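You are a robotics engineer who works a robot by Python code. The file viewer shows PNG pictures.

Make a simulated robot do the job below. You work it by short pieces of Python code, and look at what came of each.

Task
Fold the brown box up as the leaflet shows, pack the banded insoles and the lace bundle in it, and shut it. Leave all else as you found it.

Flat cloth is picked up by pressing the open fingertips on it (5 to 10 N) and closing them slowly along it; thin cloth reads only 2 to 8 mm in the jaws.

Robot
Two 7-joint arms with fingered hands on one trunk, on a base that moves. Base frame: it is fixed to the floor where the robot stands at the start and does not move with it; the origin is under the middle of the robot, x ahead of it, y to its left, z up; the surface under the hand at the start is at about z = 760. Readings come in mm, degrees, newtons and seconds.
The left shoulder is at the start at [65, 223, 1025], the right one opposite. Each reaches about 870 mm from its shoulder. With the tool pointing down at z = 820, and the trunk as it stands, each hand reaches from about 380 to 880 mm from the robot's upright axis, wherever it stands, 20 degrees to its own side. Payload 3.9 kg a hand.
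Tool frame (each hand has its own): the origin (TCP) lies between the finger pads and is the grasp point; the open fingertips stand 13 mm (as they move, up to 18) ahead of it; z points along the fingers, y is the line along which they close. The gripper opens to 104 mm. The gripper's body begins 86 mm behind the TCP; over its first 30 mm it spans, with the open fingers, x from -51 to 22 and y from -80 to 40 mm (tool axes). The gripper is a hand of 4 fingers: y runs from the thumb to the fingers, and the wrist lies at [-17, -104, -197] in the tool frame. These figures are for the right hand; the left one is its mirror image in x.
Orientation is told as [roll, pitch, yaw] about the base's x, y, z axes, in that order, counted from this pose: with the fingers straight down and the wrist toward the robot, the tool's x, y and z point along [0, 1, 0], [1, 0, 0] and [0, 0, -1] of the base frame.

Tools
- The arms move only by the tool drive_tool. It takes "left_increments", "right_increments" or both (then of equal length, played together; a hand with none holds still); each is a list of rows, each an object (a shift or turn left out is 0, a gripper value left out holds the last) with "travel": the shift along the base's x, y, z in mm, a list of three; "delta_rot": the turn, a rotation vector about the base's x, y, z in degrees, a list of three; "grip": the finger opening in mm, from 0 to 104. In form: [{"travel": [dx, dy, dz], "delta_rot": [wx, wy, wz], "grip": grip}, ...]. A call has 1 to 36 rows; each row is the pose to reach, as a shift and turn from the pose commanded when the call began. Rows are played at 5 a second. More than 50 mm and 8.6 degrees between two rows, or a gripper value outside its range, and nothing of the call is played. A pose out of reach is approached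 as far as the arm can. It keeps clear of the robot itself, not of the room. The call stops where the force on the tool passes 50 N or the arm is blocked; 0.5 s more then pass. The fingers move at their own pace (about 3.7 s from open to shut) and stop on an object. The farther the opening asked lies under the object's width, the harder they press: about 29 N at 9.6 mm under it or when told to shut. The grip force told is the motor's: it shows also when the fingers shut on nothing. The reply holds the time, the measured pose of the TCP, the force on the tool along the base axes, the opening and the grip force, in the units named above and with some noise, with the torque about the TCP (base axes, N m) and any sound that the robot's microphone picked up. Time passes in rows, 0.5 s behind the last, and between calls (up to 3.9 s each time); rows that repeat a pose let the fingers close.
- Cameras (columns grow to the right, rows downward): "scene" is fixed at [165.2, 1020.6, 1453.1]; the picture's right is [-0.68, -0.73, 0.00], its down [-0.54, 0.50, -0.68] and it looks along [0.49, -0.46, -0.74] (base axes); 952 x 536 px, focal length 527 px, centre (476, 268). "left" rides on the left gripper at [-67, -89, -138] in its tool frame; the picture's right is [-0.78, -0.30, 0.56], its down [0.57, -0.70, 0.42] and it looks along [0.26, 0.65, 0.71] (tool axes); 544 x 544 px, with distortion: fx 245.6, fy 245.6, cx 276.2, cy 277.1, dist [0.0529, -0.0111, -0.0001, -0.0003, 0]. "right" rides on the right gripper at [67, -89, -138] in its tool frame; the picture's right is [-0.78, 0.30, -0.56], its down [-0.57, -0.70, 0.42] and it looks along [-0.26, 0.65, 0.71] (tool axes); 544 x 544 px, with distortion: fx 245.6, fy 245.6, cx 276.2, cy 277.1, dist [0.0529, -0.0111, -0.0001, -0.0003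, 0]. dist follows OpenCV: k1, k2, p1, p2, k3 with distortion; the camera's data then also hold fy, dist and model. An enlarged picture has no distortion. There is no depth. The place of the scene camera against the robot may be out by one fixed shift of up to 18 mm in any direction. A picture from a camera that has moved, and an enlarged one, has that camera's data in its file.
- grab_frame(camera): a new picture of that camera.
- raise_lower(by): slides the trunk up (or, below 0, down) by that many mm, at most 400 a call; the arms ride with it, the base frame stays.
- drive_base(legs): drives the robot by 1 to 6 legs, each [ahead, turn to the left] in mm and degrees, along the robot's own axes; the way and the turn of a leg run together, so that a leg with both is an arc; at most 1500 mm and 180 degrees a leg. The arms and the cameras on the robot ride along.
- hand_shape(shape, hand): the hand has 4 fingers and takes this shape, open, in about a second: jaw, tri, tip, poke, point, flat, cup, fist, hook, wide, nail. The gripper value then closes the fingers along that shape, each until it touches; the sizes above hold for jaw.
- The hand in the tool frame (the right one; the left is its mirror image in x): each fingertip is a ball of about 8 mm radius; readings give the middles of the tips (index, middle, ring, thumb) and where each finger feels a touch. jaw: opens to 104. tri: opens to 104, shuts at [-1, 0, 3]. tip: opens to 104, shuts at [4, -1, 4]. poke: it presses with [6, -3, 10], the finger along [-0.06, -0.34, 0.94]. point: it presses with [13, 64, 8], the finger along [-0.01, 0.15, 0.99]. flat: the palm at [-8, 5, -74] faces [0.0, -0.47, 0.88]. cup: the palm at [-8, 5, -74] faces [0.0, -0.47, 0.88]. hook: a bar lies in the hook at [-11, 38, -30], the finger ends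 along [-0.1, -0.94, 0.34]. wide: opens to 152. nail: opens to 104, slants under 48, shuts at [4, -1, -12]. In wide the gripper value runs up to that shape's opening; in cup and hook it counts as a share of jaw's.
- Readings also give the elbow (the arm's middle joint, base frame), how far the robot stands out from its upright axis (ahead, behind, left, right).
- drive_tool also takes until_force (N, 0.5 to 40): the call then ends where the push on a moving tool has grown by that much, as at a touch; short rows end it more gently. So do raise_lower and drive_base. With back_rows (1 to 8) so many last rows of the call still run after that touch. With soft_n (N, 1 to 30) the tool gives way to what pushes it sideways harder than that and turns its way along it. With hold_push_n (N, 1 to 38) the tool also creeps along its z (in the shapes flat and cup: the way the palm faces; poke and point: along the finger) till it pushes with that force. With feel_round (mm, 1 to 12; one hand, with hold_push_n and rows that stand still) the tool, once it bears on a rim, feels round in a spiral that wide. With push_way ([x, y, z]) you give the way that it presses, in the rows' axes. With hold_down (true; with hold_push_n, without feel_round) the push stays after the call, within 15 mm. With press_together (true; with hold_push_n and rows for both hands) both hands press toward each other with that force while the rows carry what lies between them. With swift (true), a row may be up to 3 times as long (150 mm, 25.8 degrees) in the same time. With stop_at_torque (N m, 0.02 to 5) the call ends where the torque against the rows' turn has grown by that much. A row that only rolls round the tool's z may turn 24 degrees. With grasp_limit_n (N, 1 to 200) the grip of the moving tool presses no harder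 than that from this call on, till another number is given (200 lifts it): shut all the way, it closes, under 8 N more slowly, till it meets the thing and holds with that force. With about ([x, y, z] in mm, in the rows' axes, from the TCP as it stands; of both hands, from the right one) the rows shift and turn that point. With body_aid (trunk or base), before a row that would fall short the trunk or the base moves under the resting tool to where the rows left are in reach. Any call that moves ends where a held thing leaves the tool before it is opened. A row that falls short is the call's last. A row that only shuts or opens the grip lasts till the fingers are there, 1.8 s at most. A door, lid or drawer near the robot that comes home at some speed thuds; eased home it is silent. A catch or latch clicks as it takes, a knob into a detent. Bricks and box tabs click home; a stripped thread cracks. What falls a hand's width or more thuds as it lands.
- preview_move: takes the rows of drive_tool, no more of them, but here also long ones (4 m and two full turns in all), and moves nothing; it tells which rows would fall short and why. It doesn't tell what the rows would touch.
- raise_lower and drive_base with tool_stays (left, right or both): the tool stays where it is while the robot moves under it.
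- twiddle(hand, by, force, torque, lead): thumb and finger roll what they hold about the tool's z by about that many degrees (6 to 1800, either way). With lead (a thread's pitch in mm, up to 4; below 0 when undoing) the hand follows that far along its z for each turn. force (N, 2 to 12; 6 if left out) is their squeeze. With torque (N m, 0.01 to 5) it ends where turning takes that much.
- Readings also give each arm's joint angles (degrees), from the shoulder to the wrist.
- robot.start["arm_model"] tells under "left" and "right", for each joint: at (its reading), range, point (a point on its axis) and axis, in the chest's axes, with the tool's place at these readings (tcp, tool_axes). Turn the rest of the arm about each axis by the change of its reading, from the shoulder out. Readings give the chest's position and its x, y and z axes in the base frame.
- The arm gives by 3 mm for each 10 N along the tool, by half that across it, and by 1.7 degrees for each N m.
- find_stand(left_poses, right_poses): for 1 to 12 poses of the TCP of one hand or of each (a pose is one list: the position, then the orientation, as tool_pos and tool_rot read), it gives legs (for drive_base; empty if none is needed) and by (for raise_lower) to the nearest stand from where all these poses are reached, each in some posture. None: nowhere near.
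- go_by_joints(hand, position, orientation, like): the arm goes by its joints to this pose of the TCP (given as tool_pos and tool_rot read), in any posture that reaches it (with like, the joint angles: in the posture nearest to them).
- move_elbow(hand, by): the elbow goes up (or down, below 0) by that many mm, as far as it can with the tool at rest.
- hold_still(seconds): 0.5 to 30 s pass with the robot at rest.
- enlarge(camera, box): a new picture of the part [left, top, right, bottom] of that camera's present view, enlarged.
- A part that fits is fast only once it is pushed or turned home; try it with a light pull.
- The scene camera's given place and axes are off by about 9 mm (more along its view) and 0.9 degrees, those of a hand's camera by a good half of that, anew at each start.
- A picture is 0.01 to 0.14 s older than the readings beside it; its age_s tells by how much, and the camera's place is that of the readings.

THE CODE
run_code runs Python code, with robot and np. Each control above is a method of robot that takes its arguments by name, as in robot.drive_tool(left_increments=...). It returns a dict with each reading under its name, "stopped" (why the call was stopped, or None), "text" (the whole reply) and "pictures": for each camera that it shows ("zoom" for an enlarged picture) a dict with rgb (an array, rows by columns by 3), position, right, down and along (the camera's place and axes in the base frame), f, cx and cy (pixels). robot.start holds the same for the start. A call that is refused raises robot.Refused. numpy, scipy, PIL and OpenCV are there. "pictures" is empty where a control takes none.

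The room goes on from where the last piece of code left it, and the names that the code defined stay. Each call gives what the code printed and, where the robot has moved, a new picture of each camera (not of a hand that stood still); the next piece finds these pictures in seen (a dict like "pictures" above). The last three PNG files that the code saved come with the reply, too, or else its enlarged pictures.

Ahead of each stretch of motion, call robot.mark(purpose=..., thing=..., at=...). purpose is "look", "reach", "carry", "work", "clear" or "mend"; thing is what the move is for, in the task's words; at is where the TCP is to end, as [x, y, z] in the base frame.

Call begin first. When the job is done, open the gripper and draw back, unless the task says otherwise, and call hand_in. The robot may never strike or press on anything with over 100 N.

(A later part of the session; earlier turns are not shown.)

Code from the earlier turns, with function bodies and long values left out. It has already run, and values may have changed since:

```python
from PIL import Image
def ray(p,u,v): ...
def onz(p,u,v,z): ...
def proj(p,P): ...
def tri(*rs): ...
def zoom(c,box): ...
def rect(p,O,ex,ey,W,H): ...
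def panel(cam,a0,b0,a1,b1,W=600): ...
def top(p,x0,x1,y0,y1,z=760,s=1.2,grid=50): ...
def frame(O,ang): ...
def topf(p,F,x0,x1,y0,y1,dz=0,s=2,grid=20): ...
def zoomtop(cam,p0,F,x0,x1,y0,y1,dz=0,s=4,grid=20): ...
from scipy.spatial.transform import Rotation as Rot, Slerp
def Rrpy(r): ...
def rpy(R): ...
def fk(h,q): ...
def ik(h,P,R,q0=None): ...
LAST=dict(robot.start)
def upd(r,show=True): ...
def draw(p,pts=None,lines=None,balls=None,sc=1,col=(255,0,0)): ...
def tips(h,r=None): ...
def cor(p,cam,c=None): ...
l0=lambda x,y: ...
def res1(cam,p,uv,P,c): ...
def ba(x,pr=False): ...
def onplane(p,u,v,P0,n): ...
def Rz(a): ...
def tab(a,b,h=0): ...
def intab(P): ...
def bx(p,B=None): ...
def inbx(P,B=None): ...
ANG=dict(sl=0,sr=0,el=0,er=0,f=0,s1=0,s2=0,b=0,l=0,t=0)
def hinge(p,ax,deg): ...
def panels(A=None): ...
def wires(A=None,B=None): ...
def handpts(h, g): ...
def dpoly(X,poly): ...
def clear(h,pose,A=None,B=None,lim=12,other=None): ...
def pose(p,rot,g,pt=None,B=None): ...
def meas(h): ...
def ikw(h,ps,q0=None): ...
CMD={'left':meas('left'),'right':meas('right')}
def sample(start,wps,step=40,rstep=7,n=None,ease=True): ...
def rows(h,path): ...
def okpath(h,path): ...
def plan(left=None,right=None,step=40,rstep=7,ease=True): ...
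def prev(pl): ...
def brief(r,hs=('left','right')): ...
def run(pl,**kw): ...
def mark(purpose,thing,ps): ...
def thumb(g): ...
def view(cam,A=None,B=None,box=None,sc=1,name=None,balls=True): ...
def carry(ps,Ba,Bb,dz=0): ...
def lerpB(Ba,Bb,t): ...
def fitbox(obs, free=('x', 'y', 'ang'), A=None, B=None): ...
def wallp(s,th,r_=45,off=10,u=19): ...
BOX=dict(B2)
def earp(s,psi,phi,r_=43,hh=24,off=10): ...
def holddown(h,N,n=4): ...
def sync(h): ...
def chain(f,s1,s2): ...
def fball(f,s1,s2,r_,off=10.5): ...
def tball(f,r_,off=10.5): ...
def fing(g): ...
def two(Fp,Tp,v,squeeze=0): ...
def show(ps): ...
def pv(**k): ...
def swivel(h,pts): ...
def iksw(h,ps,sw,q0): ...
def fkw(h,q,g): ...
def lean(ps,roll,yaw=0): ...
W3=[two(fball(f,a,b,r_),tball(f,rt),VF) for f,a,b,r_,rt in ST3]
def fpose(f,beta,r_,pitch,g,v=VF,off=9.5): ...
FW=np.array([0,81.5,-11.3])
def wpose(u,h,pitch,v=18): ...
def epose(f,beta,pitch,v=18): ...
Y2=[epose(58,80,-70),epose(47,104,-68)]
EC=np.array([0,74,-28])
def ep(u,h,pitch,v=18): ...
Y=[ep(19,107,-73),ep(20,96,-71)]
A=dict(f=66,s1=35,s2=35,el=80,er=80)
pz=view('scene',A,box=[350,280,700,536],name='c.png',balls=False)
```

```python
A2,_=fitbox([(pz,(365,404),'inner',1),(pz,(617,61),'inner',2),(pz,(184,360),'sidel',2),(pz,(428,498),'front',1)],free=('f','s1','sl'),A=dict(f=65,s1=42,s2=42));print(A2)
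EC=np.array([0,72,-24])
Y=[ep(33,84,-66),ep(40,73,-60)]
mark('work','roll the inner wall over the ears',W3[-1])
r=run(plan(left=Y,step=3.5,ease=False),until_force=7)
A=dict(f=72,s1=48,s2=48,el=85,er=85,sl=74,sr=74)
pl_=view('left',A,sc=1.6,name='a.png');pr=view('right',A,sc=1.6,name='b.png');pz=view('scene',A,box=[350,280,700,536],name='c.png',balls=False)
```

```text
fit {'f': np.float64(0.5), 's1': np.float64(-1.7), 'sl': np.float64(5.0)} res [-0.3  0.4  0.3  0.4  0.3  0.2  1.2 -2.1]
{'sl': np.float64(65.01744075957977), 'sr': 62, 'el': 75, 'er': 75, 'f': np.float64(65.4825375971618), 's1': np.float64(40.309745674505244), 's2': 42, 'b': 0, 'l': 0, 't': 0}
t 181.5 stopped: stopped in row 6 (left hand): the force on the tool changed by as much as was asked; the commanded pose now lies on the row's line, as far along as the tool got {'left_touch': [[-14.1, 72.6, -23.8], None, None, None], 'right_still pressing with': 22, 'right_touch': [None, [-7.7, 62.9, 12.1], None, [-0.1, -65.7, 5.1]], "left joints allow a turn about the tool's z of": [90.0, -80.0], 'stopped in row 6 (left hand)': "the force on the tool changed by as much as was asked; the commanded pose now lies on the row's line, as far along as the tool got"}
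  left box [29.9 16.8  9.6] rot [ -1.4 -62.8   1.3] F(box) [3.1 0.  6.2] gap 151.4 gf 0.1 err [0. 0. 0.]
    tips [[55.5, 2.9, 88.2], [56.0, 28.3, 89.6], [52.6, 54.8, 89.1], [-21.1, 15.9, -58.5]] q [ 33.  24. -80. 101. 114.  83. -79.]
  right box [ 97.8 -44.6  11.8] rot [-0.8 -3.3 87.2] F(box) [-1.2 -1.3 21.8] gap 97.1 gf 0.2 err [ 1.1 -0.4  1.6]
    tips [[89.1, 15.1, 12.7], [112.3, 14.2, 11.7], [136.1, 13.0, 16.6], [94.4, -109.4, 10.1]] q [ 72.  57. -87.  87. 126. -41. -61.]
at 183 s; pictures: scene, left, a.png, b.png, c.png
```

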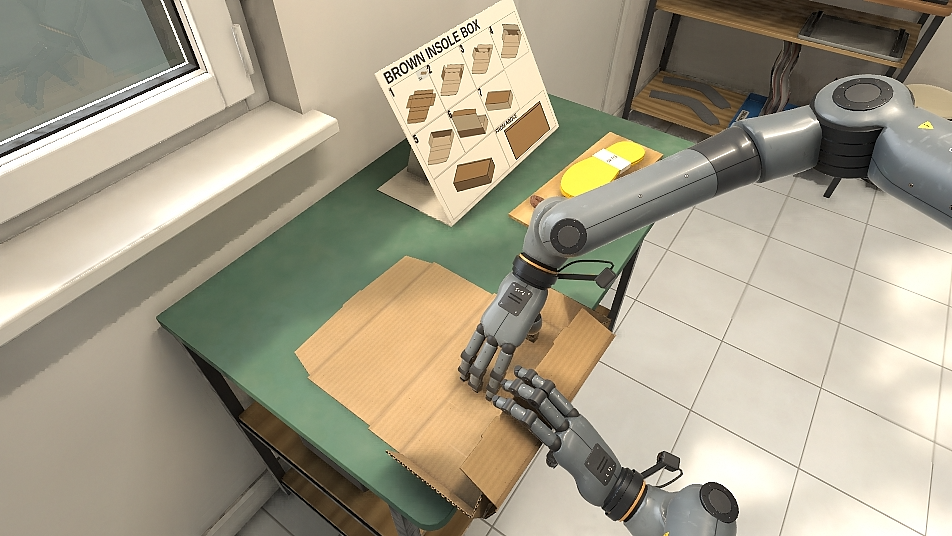

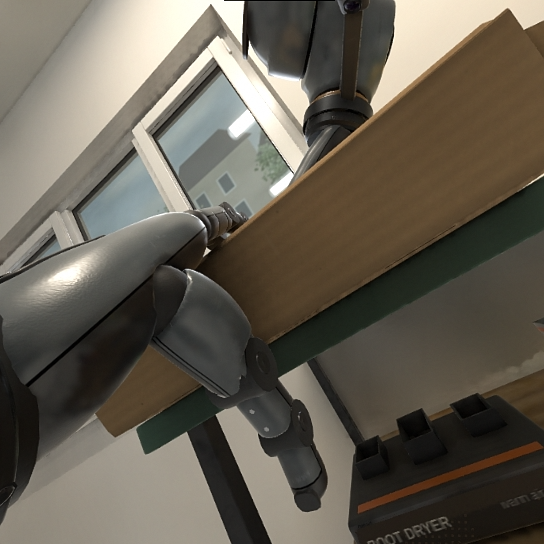

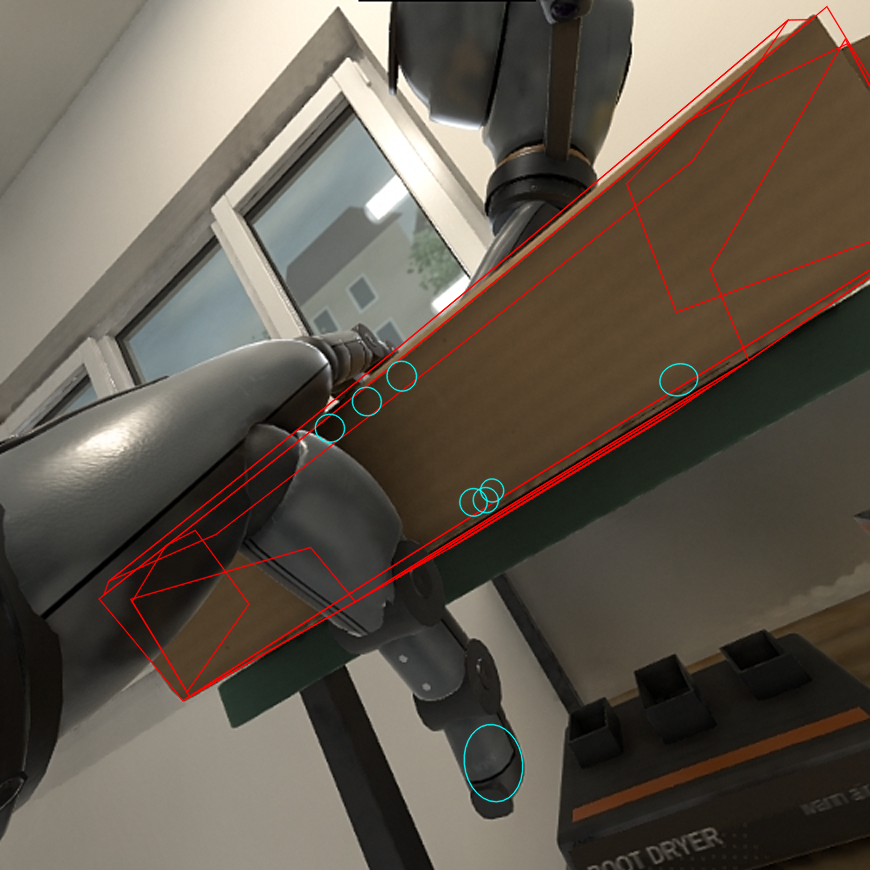

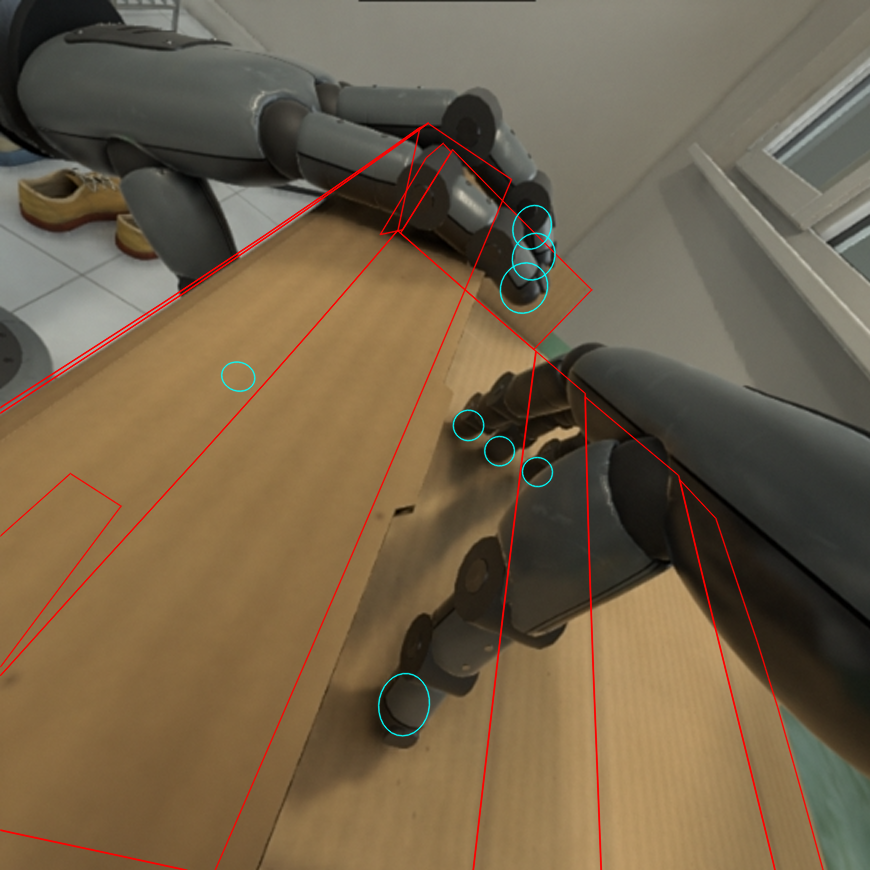

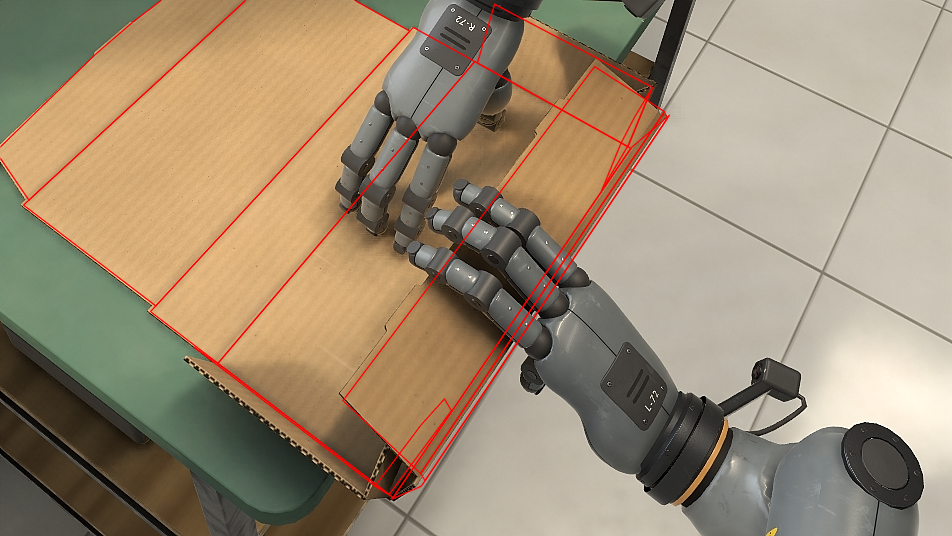

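```python
A2,_=fitbox([(pz,(340,394),'inner',1),(pz,(593,59),'inner',2),(pz,(186,358),'sidel',2)],free=('f','s1','sl'),A=dict(f=75,s1=42,s2=42));print(A2)
A2.update(el=100,er=100,sr=68)
za=cor(zoom('scene',[430,450,550,530]),'scene');Image.fromarray(np.vstack([za['rgb'],draw(za,lines=wires(A2))])).save('a.png');zb=view('scene',A2,box=[520,280,660,360],name='b.png',balls=False)
print(panels(A2)['earl'],panels(A2)['inner'])
```

```text
fit {'f': np.float64(0.4), 's1': np.float64(2.9), 'sl': np.float64(6.5)} res [-0.2 -0.2  0.2  0.2  0.   0. ]
{'sl': np.float64(66.5390109959991), 'sr': 62, 'el': 75, 'er': 75, 'f': np.float64(75.35290725226125), 's1': np.float64(44.92799377994199), 's2': 42, 'b': 0, 'l': 0, 't': 0}
[[  2.5 153.    3.8]
 [  2.5 174.5  53.3]
 [  9.4 138.8  68.8]
 [ 12.8 116.8  67.5]
 [ 12.8  99.2  27.1]] [[ -11.5  149.5   63.7]
 [  42.1  146.5   80.8]
 [  42.1 -146.5   80.8]
 [ -11.5 -149.5   63.7]]
at 185 s; pictures: a.png, b.png
```

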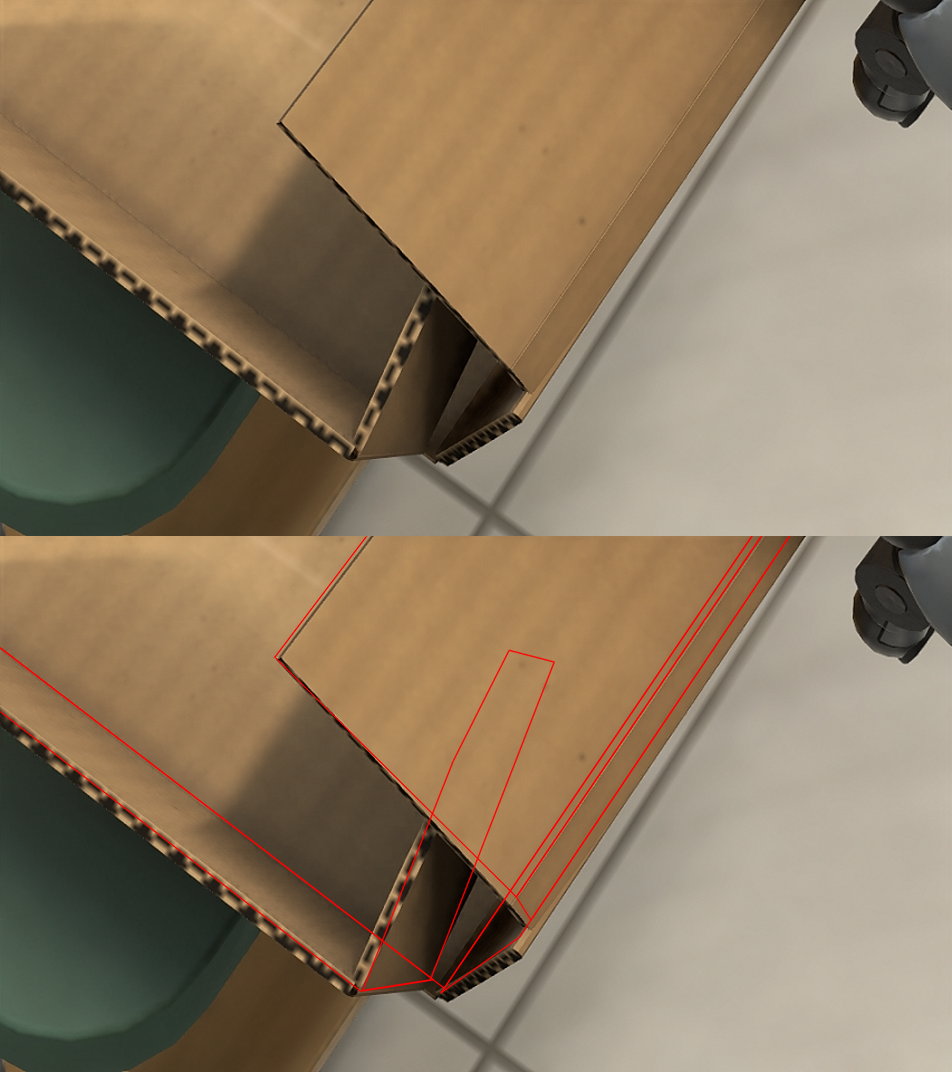

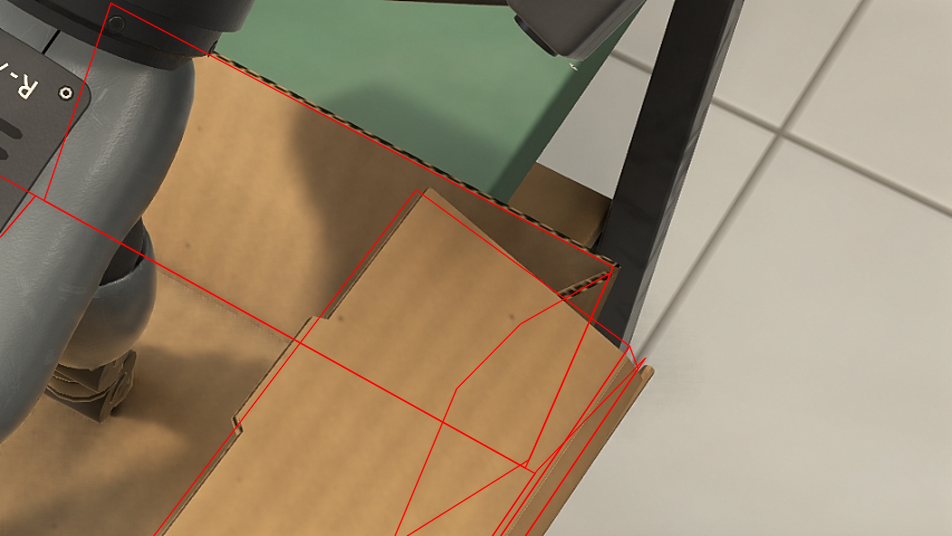

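```python
_hp=handpts
def handpts(h,g):
    if g<=104: return _hp(h,g)
    k=(g-104)/48;out=[]
    for p,r_,n in _hp(h,104):
        if n.startswith('thumb'): c=np.array([0,-20,-87.]);p=c+Rot.from_euler('x',16.5*k,degrees=True).apply(p-c)
        elif n[:4] in('inde','midd','ring'): c=np.array([p[0],31,-78.]);p=c+Rot.from_euler('x',-18*k,degrees=True).apply(p-c)*(1-0.03*k)
        out.append((p,r_,n))
    return out
TW=np.array([0,-84,-13.])
ANG.update(sl=63,sr=63,f=56,s1=52,s2=0,el=78,er=78)
HL=[wpose(30,112,-65),wpose(8,131,-66,30),pose([-58,150,5],[0,-55,-35],152,TW),pose([20,245,25],[0,-30,-72],152,TW),pose([90,172,22],[0,-6,-88],152),pose([98,160,4],[0,0,-90],152),pose([98,137,3.5],[0,0,-90],152)]
pl=plan(left=HL,step=22)
for a_ in pl['left']: print(inbx(a_[0]),clear('left',a_,other=meas('right')))
print(pv(left=HL,step=22));print(pv(left=HL+[pose([98,126,0],[0,0,-90],152)],step=22))
for v in (137,130,125): print(v,clear('left',pose([98,v,0],[0,0,-90],152),dict(sl=86),other=meas('right')))
```

```text
[24.9 16.1 14.7] ['front-palm 8', 'strip-palm 6', 'inner-ring2 -6', 'HAND-index 20']
[14.5 16.5 25.1] ['inner-ring2 -8', 'HAND-index 31']
[-0.1 19.8 38.6] ['inner-index1 -9', 'HAND-index 50']
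[-14.   28.7  50.9] ['inner-middle1 6']
[-16.4  38.3  55.6] ['inner-middle1 11']
[-16.7  52.3  59.4] []
[-15.9  69.   62.3] []
[-14.2  86.4  64.5] []
[-12.1 102.7  65.9] []
[ -9.9 115.9  66.4] []
[ -6.5 126.6  66.1] []
[ -0.7 136.6  65.4] []
[  6.9 145.8  64.2] []
[ 15.7 154.   62.7] []
[ 25.1 160.7  60.8] []
[ 34.5 165.9  58.6] []
[ 43.3 169.3  56.1] []
[ 52.1 171.3  52.6] []
[ 62.1 172.6  46.8] []
[ 72.7 173.2  39. ] []
[ 82.9 172.9  29.7] []
[ 92.2 170.9  18.3] []
[ 98.2 159.    3.9] ['bottom-index 6', 'back-ring 10', 'table-index 8', 'HAND-index 49']
[ 98.8 145.2   3.5] ['bottom-index 6', 'sidel-thumb2 4', 'back-ring 10', 'table-index 8', 'HAND-index 35']
[ 98.  137.    3.5] ['bottom-index 6', 'sidel-thumb1 -1', 'back-ring 10', 'table-index 7', 'HAND-index 27']
25/1 every row is in reach
26/1 every row is in reach
137 ['bottom-index 2', 'sidel-thumb2 6', 'back-ring 7', 'table-index 4', 'HAND-index 27']
130 ['bottom-index 2', 'sidel-thumb2 3', 'back-ring 7', 'table-index 4', 'HAND-index 20']
125 ['bottom-index 2', 'sidel-thumb2 -2', 'back-ring 7', 'table-index 4', 'HAND-index 15']
at 188 s; pictures: scene
```

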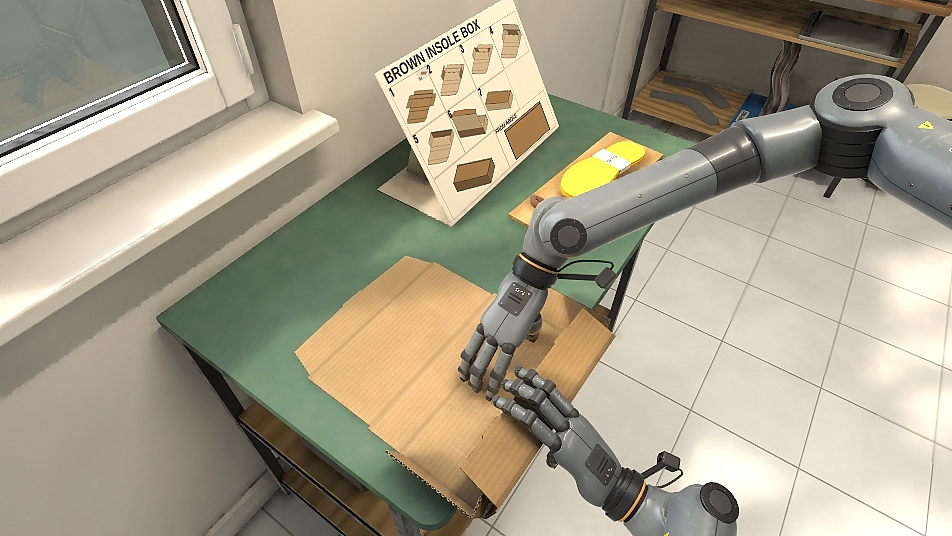

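```python
HL=HL[:4]+[pose([90,172,27],[0,-4,-88],152),pose([98,162,14],[0,3,-90],152)]
mark('reach','left side wall of the brown box',pose([98,128,4],[0,3,-90],152))
r=run(plan(left=HL,step=22));sync('left')
mark('work','hold the left side wall upright',pose([98,128,4],[0,3,-90],152))
r=run(plan(left=[pose([98,132,8.5],[0,3,-90],152)],step=5,ease=False),until_force=6)
A=dict(sl=78)
pl_=view('left',A,sc=1.6,name='a.png');pr=view('right',A,sc=1.6,name='b.png');pz=view('scene',A,box=[350,280,700,536],name='c.png',balls=False)
```

```text
t 193.0 stopped: None {'right_still pressing with': 22, 'right_touch': [None, [-7.8, 63.4, 12.3], None, [-0.1, -64.0, 4.3]], "left joints allow a turn about the tool's z of": [50.0, -230.0]}
  left box [ 96.8 163.5  13.1] rot [  0.2   3.9 -90.2] F(box) [ 0.2  0.3 -0.4] gap 151.4 gf 0.2 err [-1.2  1.5 -0.9]
    tips [[82.3, 79.5, 21.5], [107.0, 79.5, 20.8], [132.7, 79.2, 23.9], [97.0, 246.2, 33.0]] q [  93.   40. -132.   67.   -1.   44.   74.]
  right box [ 97.9 -44.7  11.5] rot [-0.8 -3.5 87.3] F(box) [-2.1 -2.4 21.6] gap 97.0 gf 0.1 err [ 1.2 -0.4  1.3]
    tips [[89.1, 15.1, 12.7], [112.3, 14.2, 11.6], [136.1, 13.0, 16.5], [94.7, -109.6, 10.6]] q [ 72.  57. -87.  87. 126. -41. -61.]
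t 194.8 stopped: None {'left_touch': [None, None, None, [-5.2, -39.0, -44.4]], 'right_still pressing with': 22, 'right_touch': [None, [-8.4, 63.3, 11.8], None, [-0.1, -65.5, 3.6]], "left joints allow a turn about the tool's z of": [40.0, -220.0]}
  left box [ 96.3 132.7   9.5] rot [  0.4   3.9 -89.9] F(box) [-1.8  2.1  4. ] gap 151.4 gf 0.2 err [-1.7  0.7  1. ]
    tips [[82.2, 48.6, 17.8], [106.9, 48.8, 17.3], [132.6, 48.6, 20.5], [96.0, 215.4, 29.4]] q [  91.   38. -129.   66.   -5.   43.   78.]
  right box [ 97.8 -44.5  11.5] rot [-0.9 -3.4 87.2] F(box) [-0.6 -2.4 21.2] gap 97.0 gf 0.0 err [ 1.2 -0.3  1.3]
    tips [[89.1, 15.2, 12.5], [112.3, 14.3, 11.5], [136.1, 13.1, 16.5], [94.5, -109.5, 10.7]] q [ 72.  57. -87.  87. 126. -41. -61.]
at 196 s; pictures: scene, left, a.png, b.png, c.png
```

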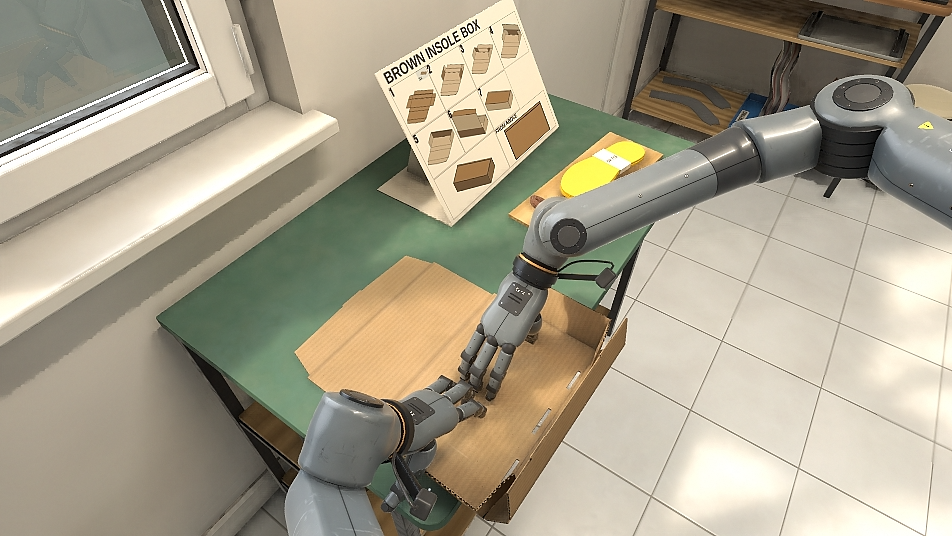

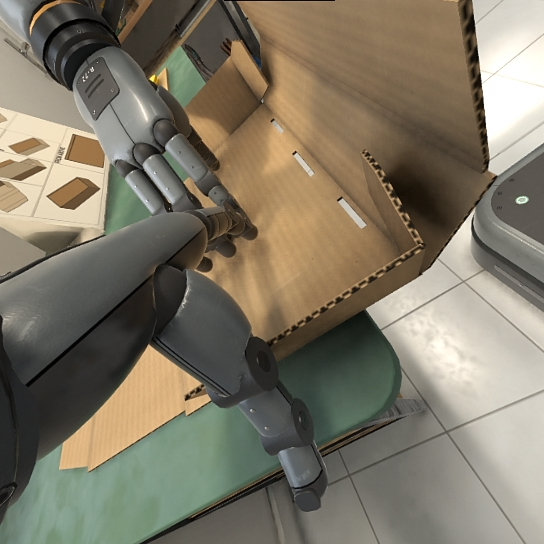

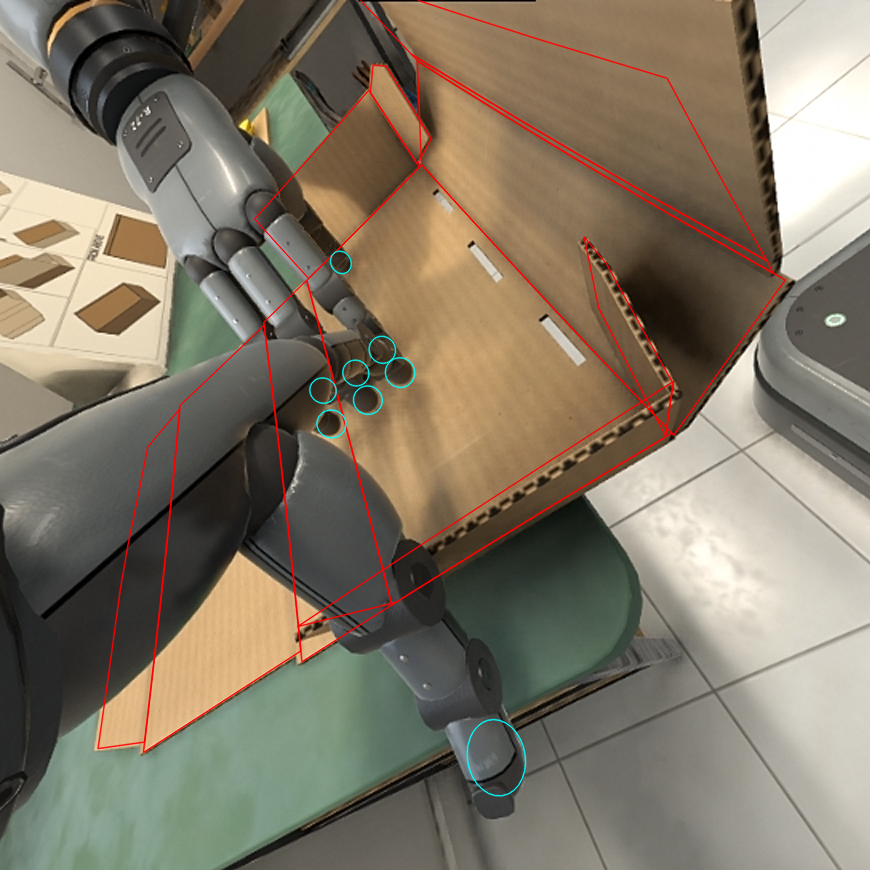

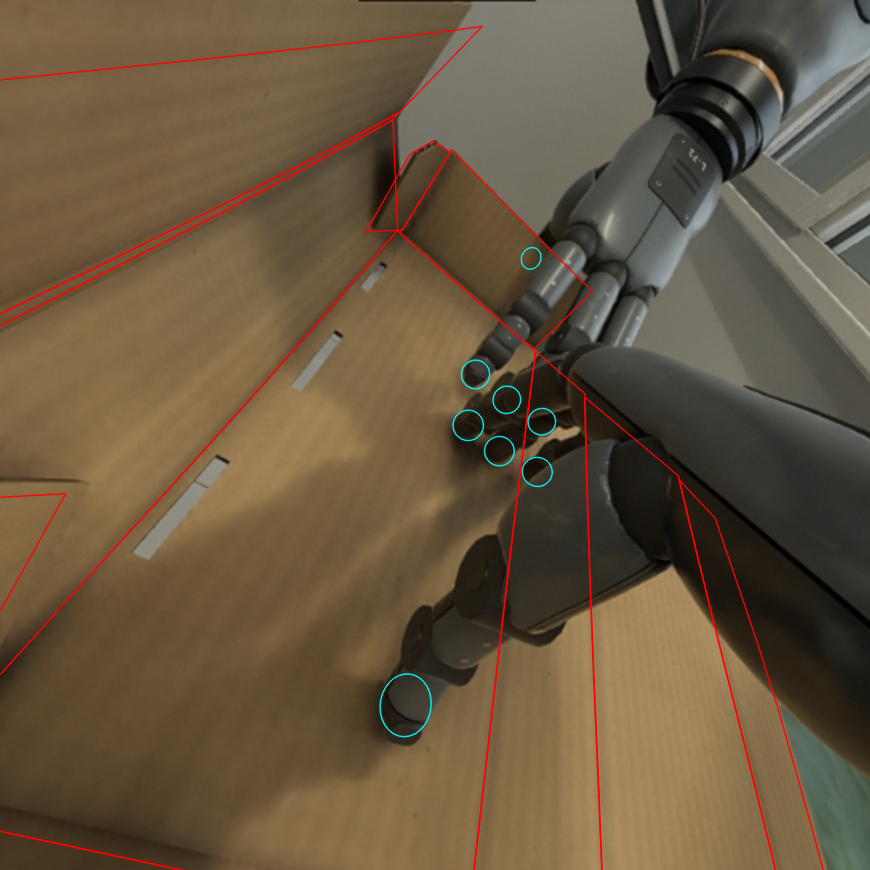

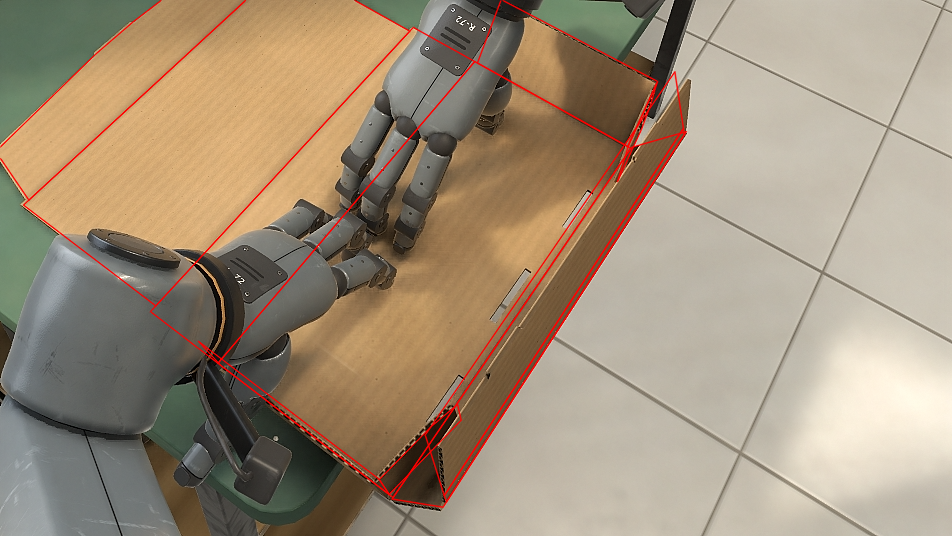

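```python
r=run(plan(left=[pose([99,122,10.5],[0,3,-90],138)],step=3,ease=False));print(r['left_fingertips'])
A=dict(sl=87,f=55,s1=44)
pl_=view('left',A,sc=1.6,name='a.png')
```

```text
t 198.7 stopped: None {'left_touch': [None, None, None, [-4.9, -33.4, -46.9]], 'right_still pressing with': 22, 'right_touch': [None, [-8.3, 62.9, 12.5], None, [0.2, -64.5, 5.6]], "left joints allow a turn about the tool's z of": [40.0, -210.0]}
  left box [ 98.6 121.3  10.3] rot [  0.2   3.7 -90.1] F(box) [-0.6  3.2  2.7] gap 141.5 gf 5.1 err [-0.4 -0.7 -0.2]
    tips [[84.1, 45.3, 14.0], [109.8, 41.3, 15.2], [133.8, 47.2, 14.4], [98.2, 198.4, 25.1]] q [  92.   37. -129.   65.   -4.   43.   79.]
  right box [ 97.9 -44.7  11.8] rot [-0.9 -3.4 87.2] F(box) [-0.6 -2.8 22. ] gap 97.4 gf 0.2 err [ 1.2 -0.4  1.6]
    tips [[89.2, 15.1, 12.8], [112.4, 14.2, 11.8], [136.2, 12.9, 16.8], [95.8, -109.4, 9.7]] q [ 72.  57. -87.  87. 126. -41. -61.]
[[-14.3, 75.6, -8.6], [11.4, 79.5, -10.0], [35.4, 73.6, -8.7], [-0.5, -77.9, -9.8]]
at 199 s; pictures: scene, left, a.png
```

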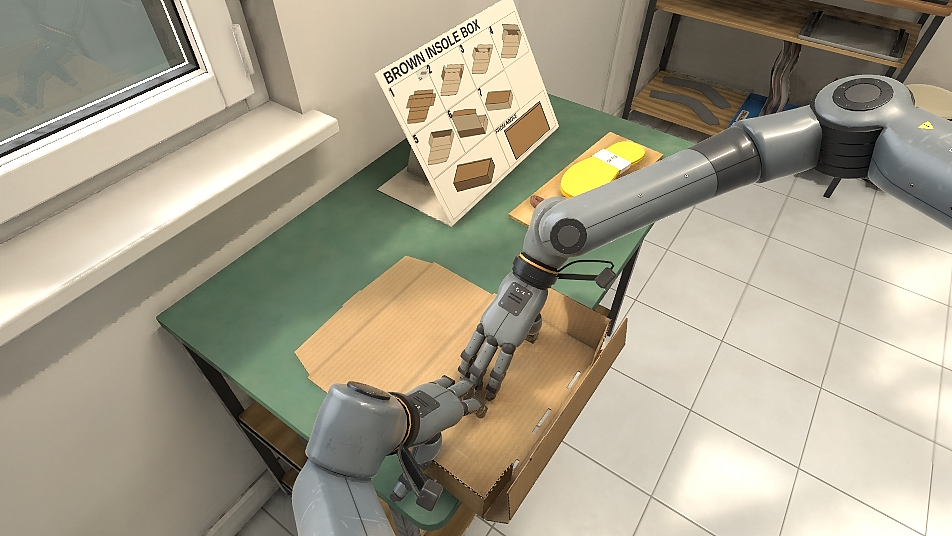

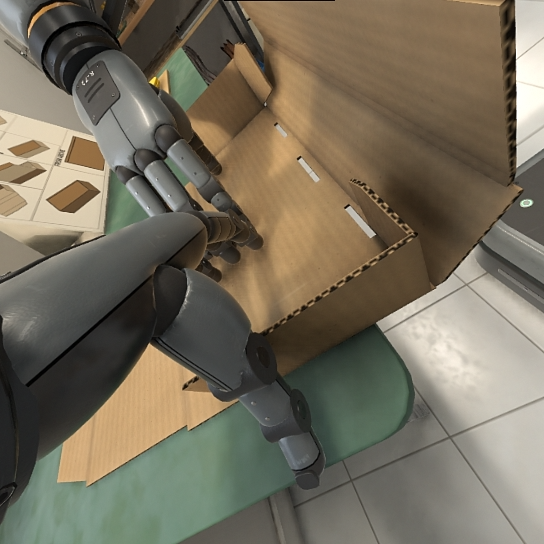

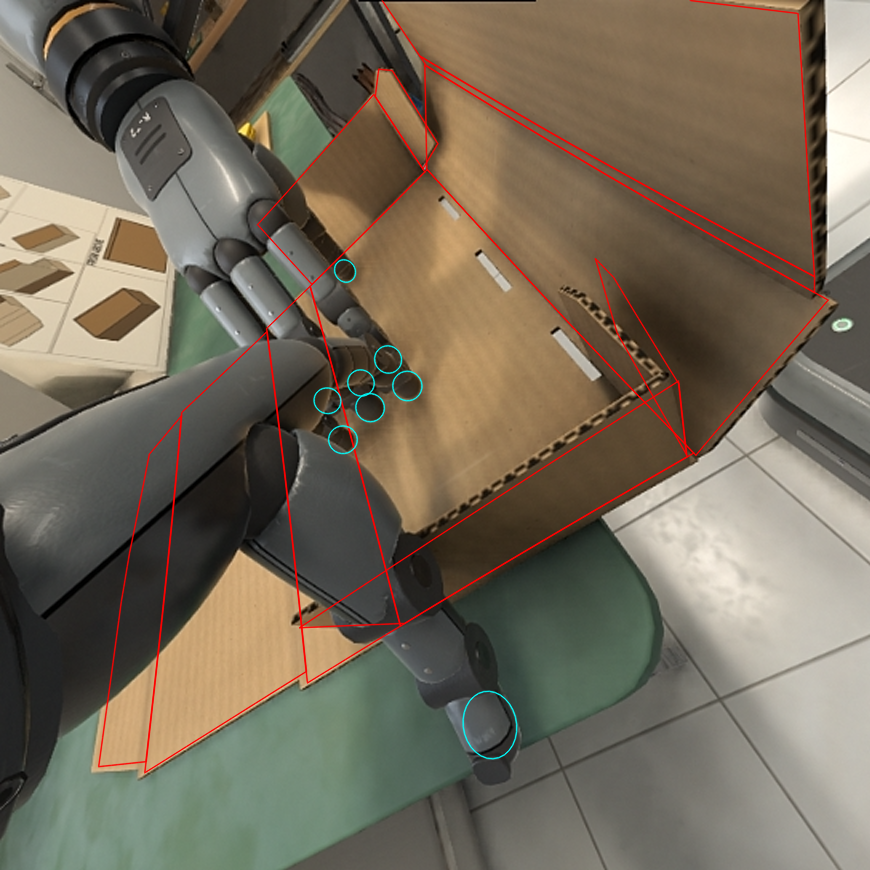

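```python
TC=np.array([0,-33.4,-46.9]);c=CMD['left'];pc=inbx(c[0]+c[1]@TC)
r=run(plan(left=[pose(pc+[0,3,0],[0,6,-90],138,TC)],step=3,ease=False))
r=holddown('left',22,5)
pl_=view('left',A,sc=1.6,name='a.png')
```

```text
t 200.8 stopped: None {'left_touch': [None, [10.3, 84.4, -0.9], None, [-5.1, -33.6, -44.7]], 'right_still pressing with': 22, 'right_touch': [None, [-7.4, 63.0, 12.7], None, [0.3, -66.3, 4.4]], "left joints allow a turn about the tool's z of": [40.0, -210.0]}
  left box [ 98.2 126.2  11.4] rot [  0.3   6.3 -90.1] F(box) [ 0.2 -0.   4.4] gap 139.4 gf 0.0 err [-0.8 -1.4  2.5]
    tips [[84.6, 49.7, 10.9], [108.4, 45.7, 11.3], [134.6, 49.9, 14.3], [98.5, 202.5, 28.8]] q [  92.   36. -128.   64.   -9.   43.   83.]
  right box [ 98.  -44.9  11.9] rot [-1.  -3.4 87.3] F(box) [-0.4 -1.9 22.2] gap 97.0 gf 0.0 err [ 1.3 -0.7  1.7]
    tips [[89.2, 14.9, 12.9], [112.4, 14.0, 11.9], [136.1, 12.8, 16.9], [95.1, -109.3, 9.8]] q [ 72.  57. -87.  87. 126. -41. -61.]
t 202.4 stopped: None {'left_mean force': [-1.75, 0.11, 16.08], 'left_still pressing with': 22, 'left_touch': [None, [8.0, 82.9, -1.2], None, [-5.1, -32.9, -50.3]], 'right_mean force': [1.57, -0.9, 20.47], 'right_still pressing with': 22, 'right_touch': [None, [-8.1, 63.2, 12.5], None, [-0.1, -65.7, 5.4]], "left joints allow a turn about the tool's z of": [40.0, -210.0]}
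  left box [ 97.8 124.1   8.9] rot [  0.8   3.9 -90.4] F(box) [-3.2 -0.  19.8] gap 139.4 gf 0.0 err [0. 0. 0.]
    tips [[83.7, 47.7, 11.5], [108.5, 44.4, 12.3], [133.7, 47.7, 15.3], [98.4, 201.0, 23.1]] q [  89.   37. -126.   64.   -8.   43.   80.]
  right box [ 97.7 -44.5  11.7] rot [-1.2 -3.3 87.2] F(box) [ 1.4 -2.1 21.6] gap 96.9 gf 0.0 err [ 1.1 -0.3  1.5]
    tips [[89.0, 15.2, 12.6], [112.2, 14.3, 11.7], [136.0, 13.1, 16.8], [94.7, -108.8, 10.1]] q [ 72.  56. -87.  87. 126. -41. -61.]
at 203 s; pictures: scene, left, a.png
```

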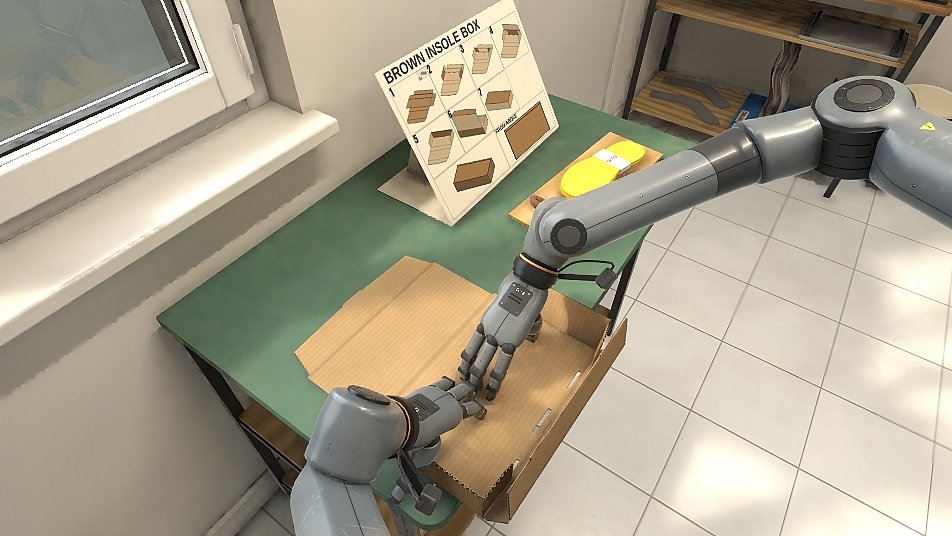

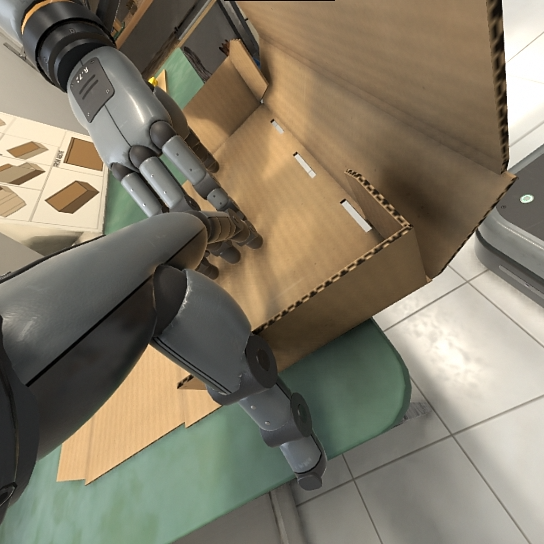

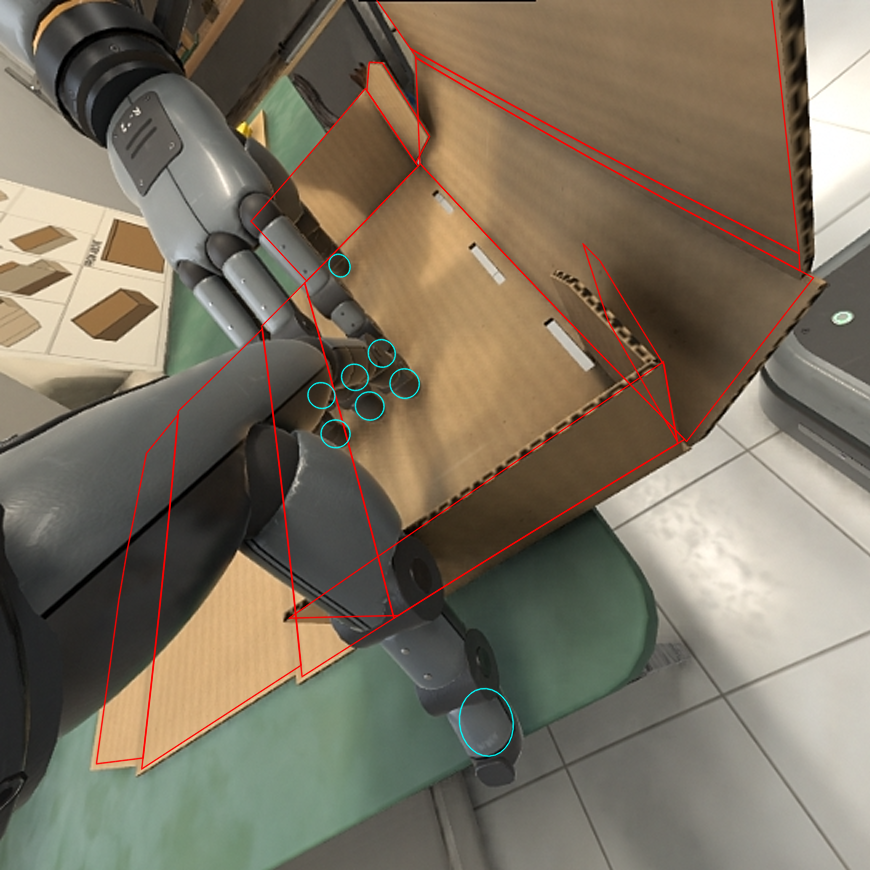

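```python
ANG.update(sl=88,el=88,f=55,s1=44,s2=0,sr=63,er=80)
def ringpt(g): return np.array([-30-5*g/104,g/2+8,0.])
def corner(T,Rg,pref):
    T=np.array(T,float);Rg=np.array(Rg,float);d=Rg-T;L=np.linalg.norm(d)
    gs=np.linspace(0,104,209);g=gs[np.argmin([abs(np.linalg.norm(ringpt(x)-thumb(x))-L) for x in gs])]
    a=ringpt(g)-thumb(g)
    Rm,_=Rot.align_vectors([d/L,np.array(pref)/np.linalg.norm(pref)],[a/np.linalg.norm(a),[0,.6,.8]],weights=[1e6,1]);R=Rz(BOX['ang'])@Rm.as_matrix()
    return (bx(T)-R@thumb(g),R,float(g))
def rball(f,b,v,R_=48): return fball(f,b,0,R_-6.5,9.8)+[0,v,0]
T1=np.array([15,-165,38.])
CS=[((72,50),T1,-115,(0.55,0.8,-0.0)),((80,54),T1,-115,(0.55,0.8,-0.1)),((86,62),T1,-115,(0.55,0.8,-0.25)),((88,85),T1,-115,(0.5,0.75,-0.45)),((88,105),T1,-115,(0.45,0.65,-0.6))]
CW=[corner(T,rball(f,b,v),pf) for (f,b),T,v,pf in CS]
for ((f,b),T,v,pf),w in zip(CS,CW): print(f,b,show(w),clear('right',w,dict(f=f,s1=b,sr=88,er=88),lim=8,other=meas('left')),ikw('right',w,LAST['right_joint angles'])[0].round(0))
def shift(ps,d,g=None): return (ps[0]+Rz(BOX['ang'])@np.array(d,float),ps[1],ps[2] if g is None else g)
rb=rball(88,105,-115)
SW=[corner([6,-177,41],rb,(0.45,0.6,-0.65)),corner([-16,-170,44],rb,(0.55,0.35,-0.7)),corner([-21,-135,44],rb,(0.65,0.15,-0.7)),corner([-13,-85,44],rb,(0.75,0,-0.65))]
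for w in SW: print(show(w),clear('right',w,dict(f=88,s1=105,sr=88,er=88),lim=8,other=meas('left')),inbx([w[0]+w[1]@[x,w[2]/2+8,3.7] for x in (10,-11)]).round(0).tolist())
PRE=[shift(CW[0],[-62,-50,22]),shift(CW[0],[-55,-25,-3]),shift(CW[0],[-5,-24,-1])]
up=pose([92,-75,85],[0,-8,86],96)
pl=plan(right=[pose([97,-48,45],[0,-3,87],104),up,pose([50,-190,100],[10,-35,90],75)]+PRE[:2],step=22)
for a_ in pl['right']: print(inbx(a_[0]),clear('right',a_,other=meas('left')))
print(pv(right=[up]+PRE+CW+SW))
```

```text
72 50 (array([  -0.4, -134.7,   56.8]), array([-77.7, -28.2, 112.4]), 60.5) ['sider-thumb 2', 'earr-thumb 6', 'front-index 1', 'strip-index -5', 'inner-middle -7'] [ 38.  83. -96. 114.  54.  59. -61.]
80 54 (array([   5.5, -135. ,   57.2]), array([-63. , -29.5, 102.9]), 56.5) ['sider-thumb 2', 'earr-index 4', 'front-index 1', 'strip-index -5', 'inner-middle -7'] [ 44.  88. -98. 120.  61.  47. -54.]
86 62 (array([  11. , -135.4,   56. ]), array([-48.2, -27.9,  93.7]), 52.5) ['sider-thumb 3', 'earr-index 2', 'front-index 0', 'strip-index -6', 'inner-index -8'] [  -5.   76.  -19.  117.  160.  -22. -141.]
88 85 (array([  15.6, -136.4,   49.7]), array([-32.9, -17.7,  85.5]), 44.5) ['sider-thumb 3', 'earr-index -3', 'front-index1 -1', 'strip-index -8', 'inner-index -9'] [  43.   93.  -68.  122.  160.   -9. -119.]
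88 105 (array([  16.2, -138. ,   42.4]), array([-27.1,  -3.8,  84.5]), 37.5) ['sider-thumb 2', 'earr-index1 -8', 'front-index1 -7', 'strip-index1 -7', 'inner-middle -8'] [ 45.  91. -77. 129.  61. -13. -26.]
(array([  11.3, -142.7,   44.8]), array([-23.1,  -1.9,  79.4]), 52.5) ['earr-index1 -7', 'front-index1 -6', 'strip-index1 -8', 'inner-middle -8'] [[10.0, -107.0, 39.0], [29.0, -111.0, 47.0]]
(array([   1.8, -135. ,   45.8]), array([-24.2,   1. ,  61.4]), 61.5) ['earr-index1 -2', 'front-index1 -4', 'strip-index1 -7', 'inner-middle -8'] [[14.0, -97.0, 38.0], [30.0, -106.0, 46.0]]
(array([   3.1, -113.1,   46.4]), array([-22.8,   0.4,  40.3]), 48.0) ['strip-index1 4', 'inner-middle -7'] [[22.0, -86.0, 39.0], [35.0, -101.0, 47.0]]
(array([ 16.4, -83.9,  52.6]), array([ -0.8, -10.8,   2. ]), 44.0) ['earr-thumb 7', 'front-thumb 3', 'strip-thumb 4', 'inner-index -5'] [[46.0, -73.0, 54.0], [47.0, -94.0, 55.0]]
[ 96.9 -44.4  16.6] ['bottom-thumb 4', 'back-ring 10', 'table-thumb 6', 'HAND-index 15']
[ 97.1 -45.6  29.8] ['HAND-index 21']
[ 97.  -48.3  46.2] ['HAND-index 30']
[ 95.7 -55.1  63.6] ['HAND-index 46']
[ 93.7 -66.2  78.9] []
[ 91.3 -78.5  86.1] []
[ 87.3 -94.5  89.8] []
[  81.6 -114.3   92.9] []
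[  74.8 -135.5   95.5] []
[  67.6 -156.    97.5] []
[  60.5 -173.4   99. ] []
[  54.2 -185.5   99.8] []
[  49.3 -190.2  100. ] []
[  43.8 -191.4   99.9] []
[  36.4 -192.1   99.6] []
[  27.7 -192.3   99.1] []
[  17.9 -192.1   98.4] []
[   7.4 -191.7   97.6] []
[  -3.5 -191.    96.5] ['inner-index 2']
[ -14.5 -190.1   95.1] ['inner-index -1']
[ -25.1 -189.1   93.6] ['inner-middle 5']
[ -35.  -188.    91.8] ['inner-middle 7']
[ -43.9 -187.    89.8] []
[ -51.4 -186.1   87.4] []
[ -57.3 -185.4   84.9] []
[ -61.1 -184.9   82. ] []
[ -62.4 -184.7   78.9] []
[ -60.4 -176.6   69.7] []
[ -57.1 -164.9   58.8] []
[ -55.4 -159.7   53.8] []
49/2 every row is in reach
at 205 s; pictures: scene
```

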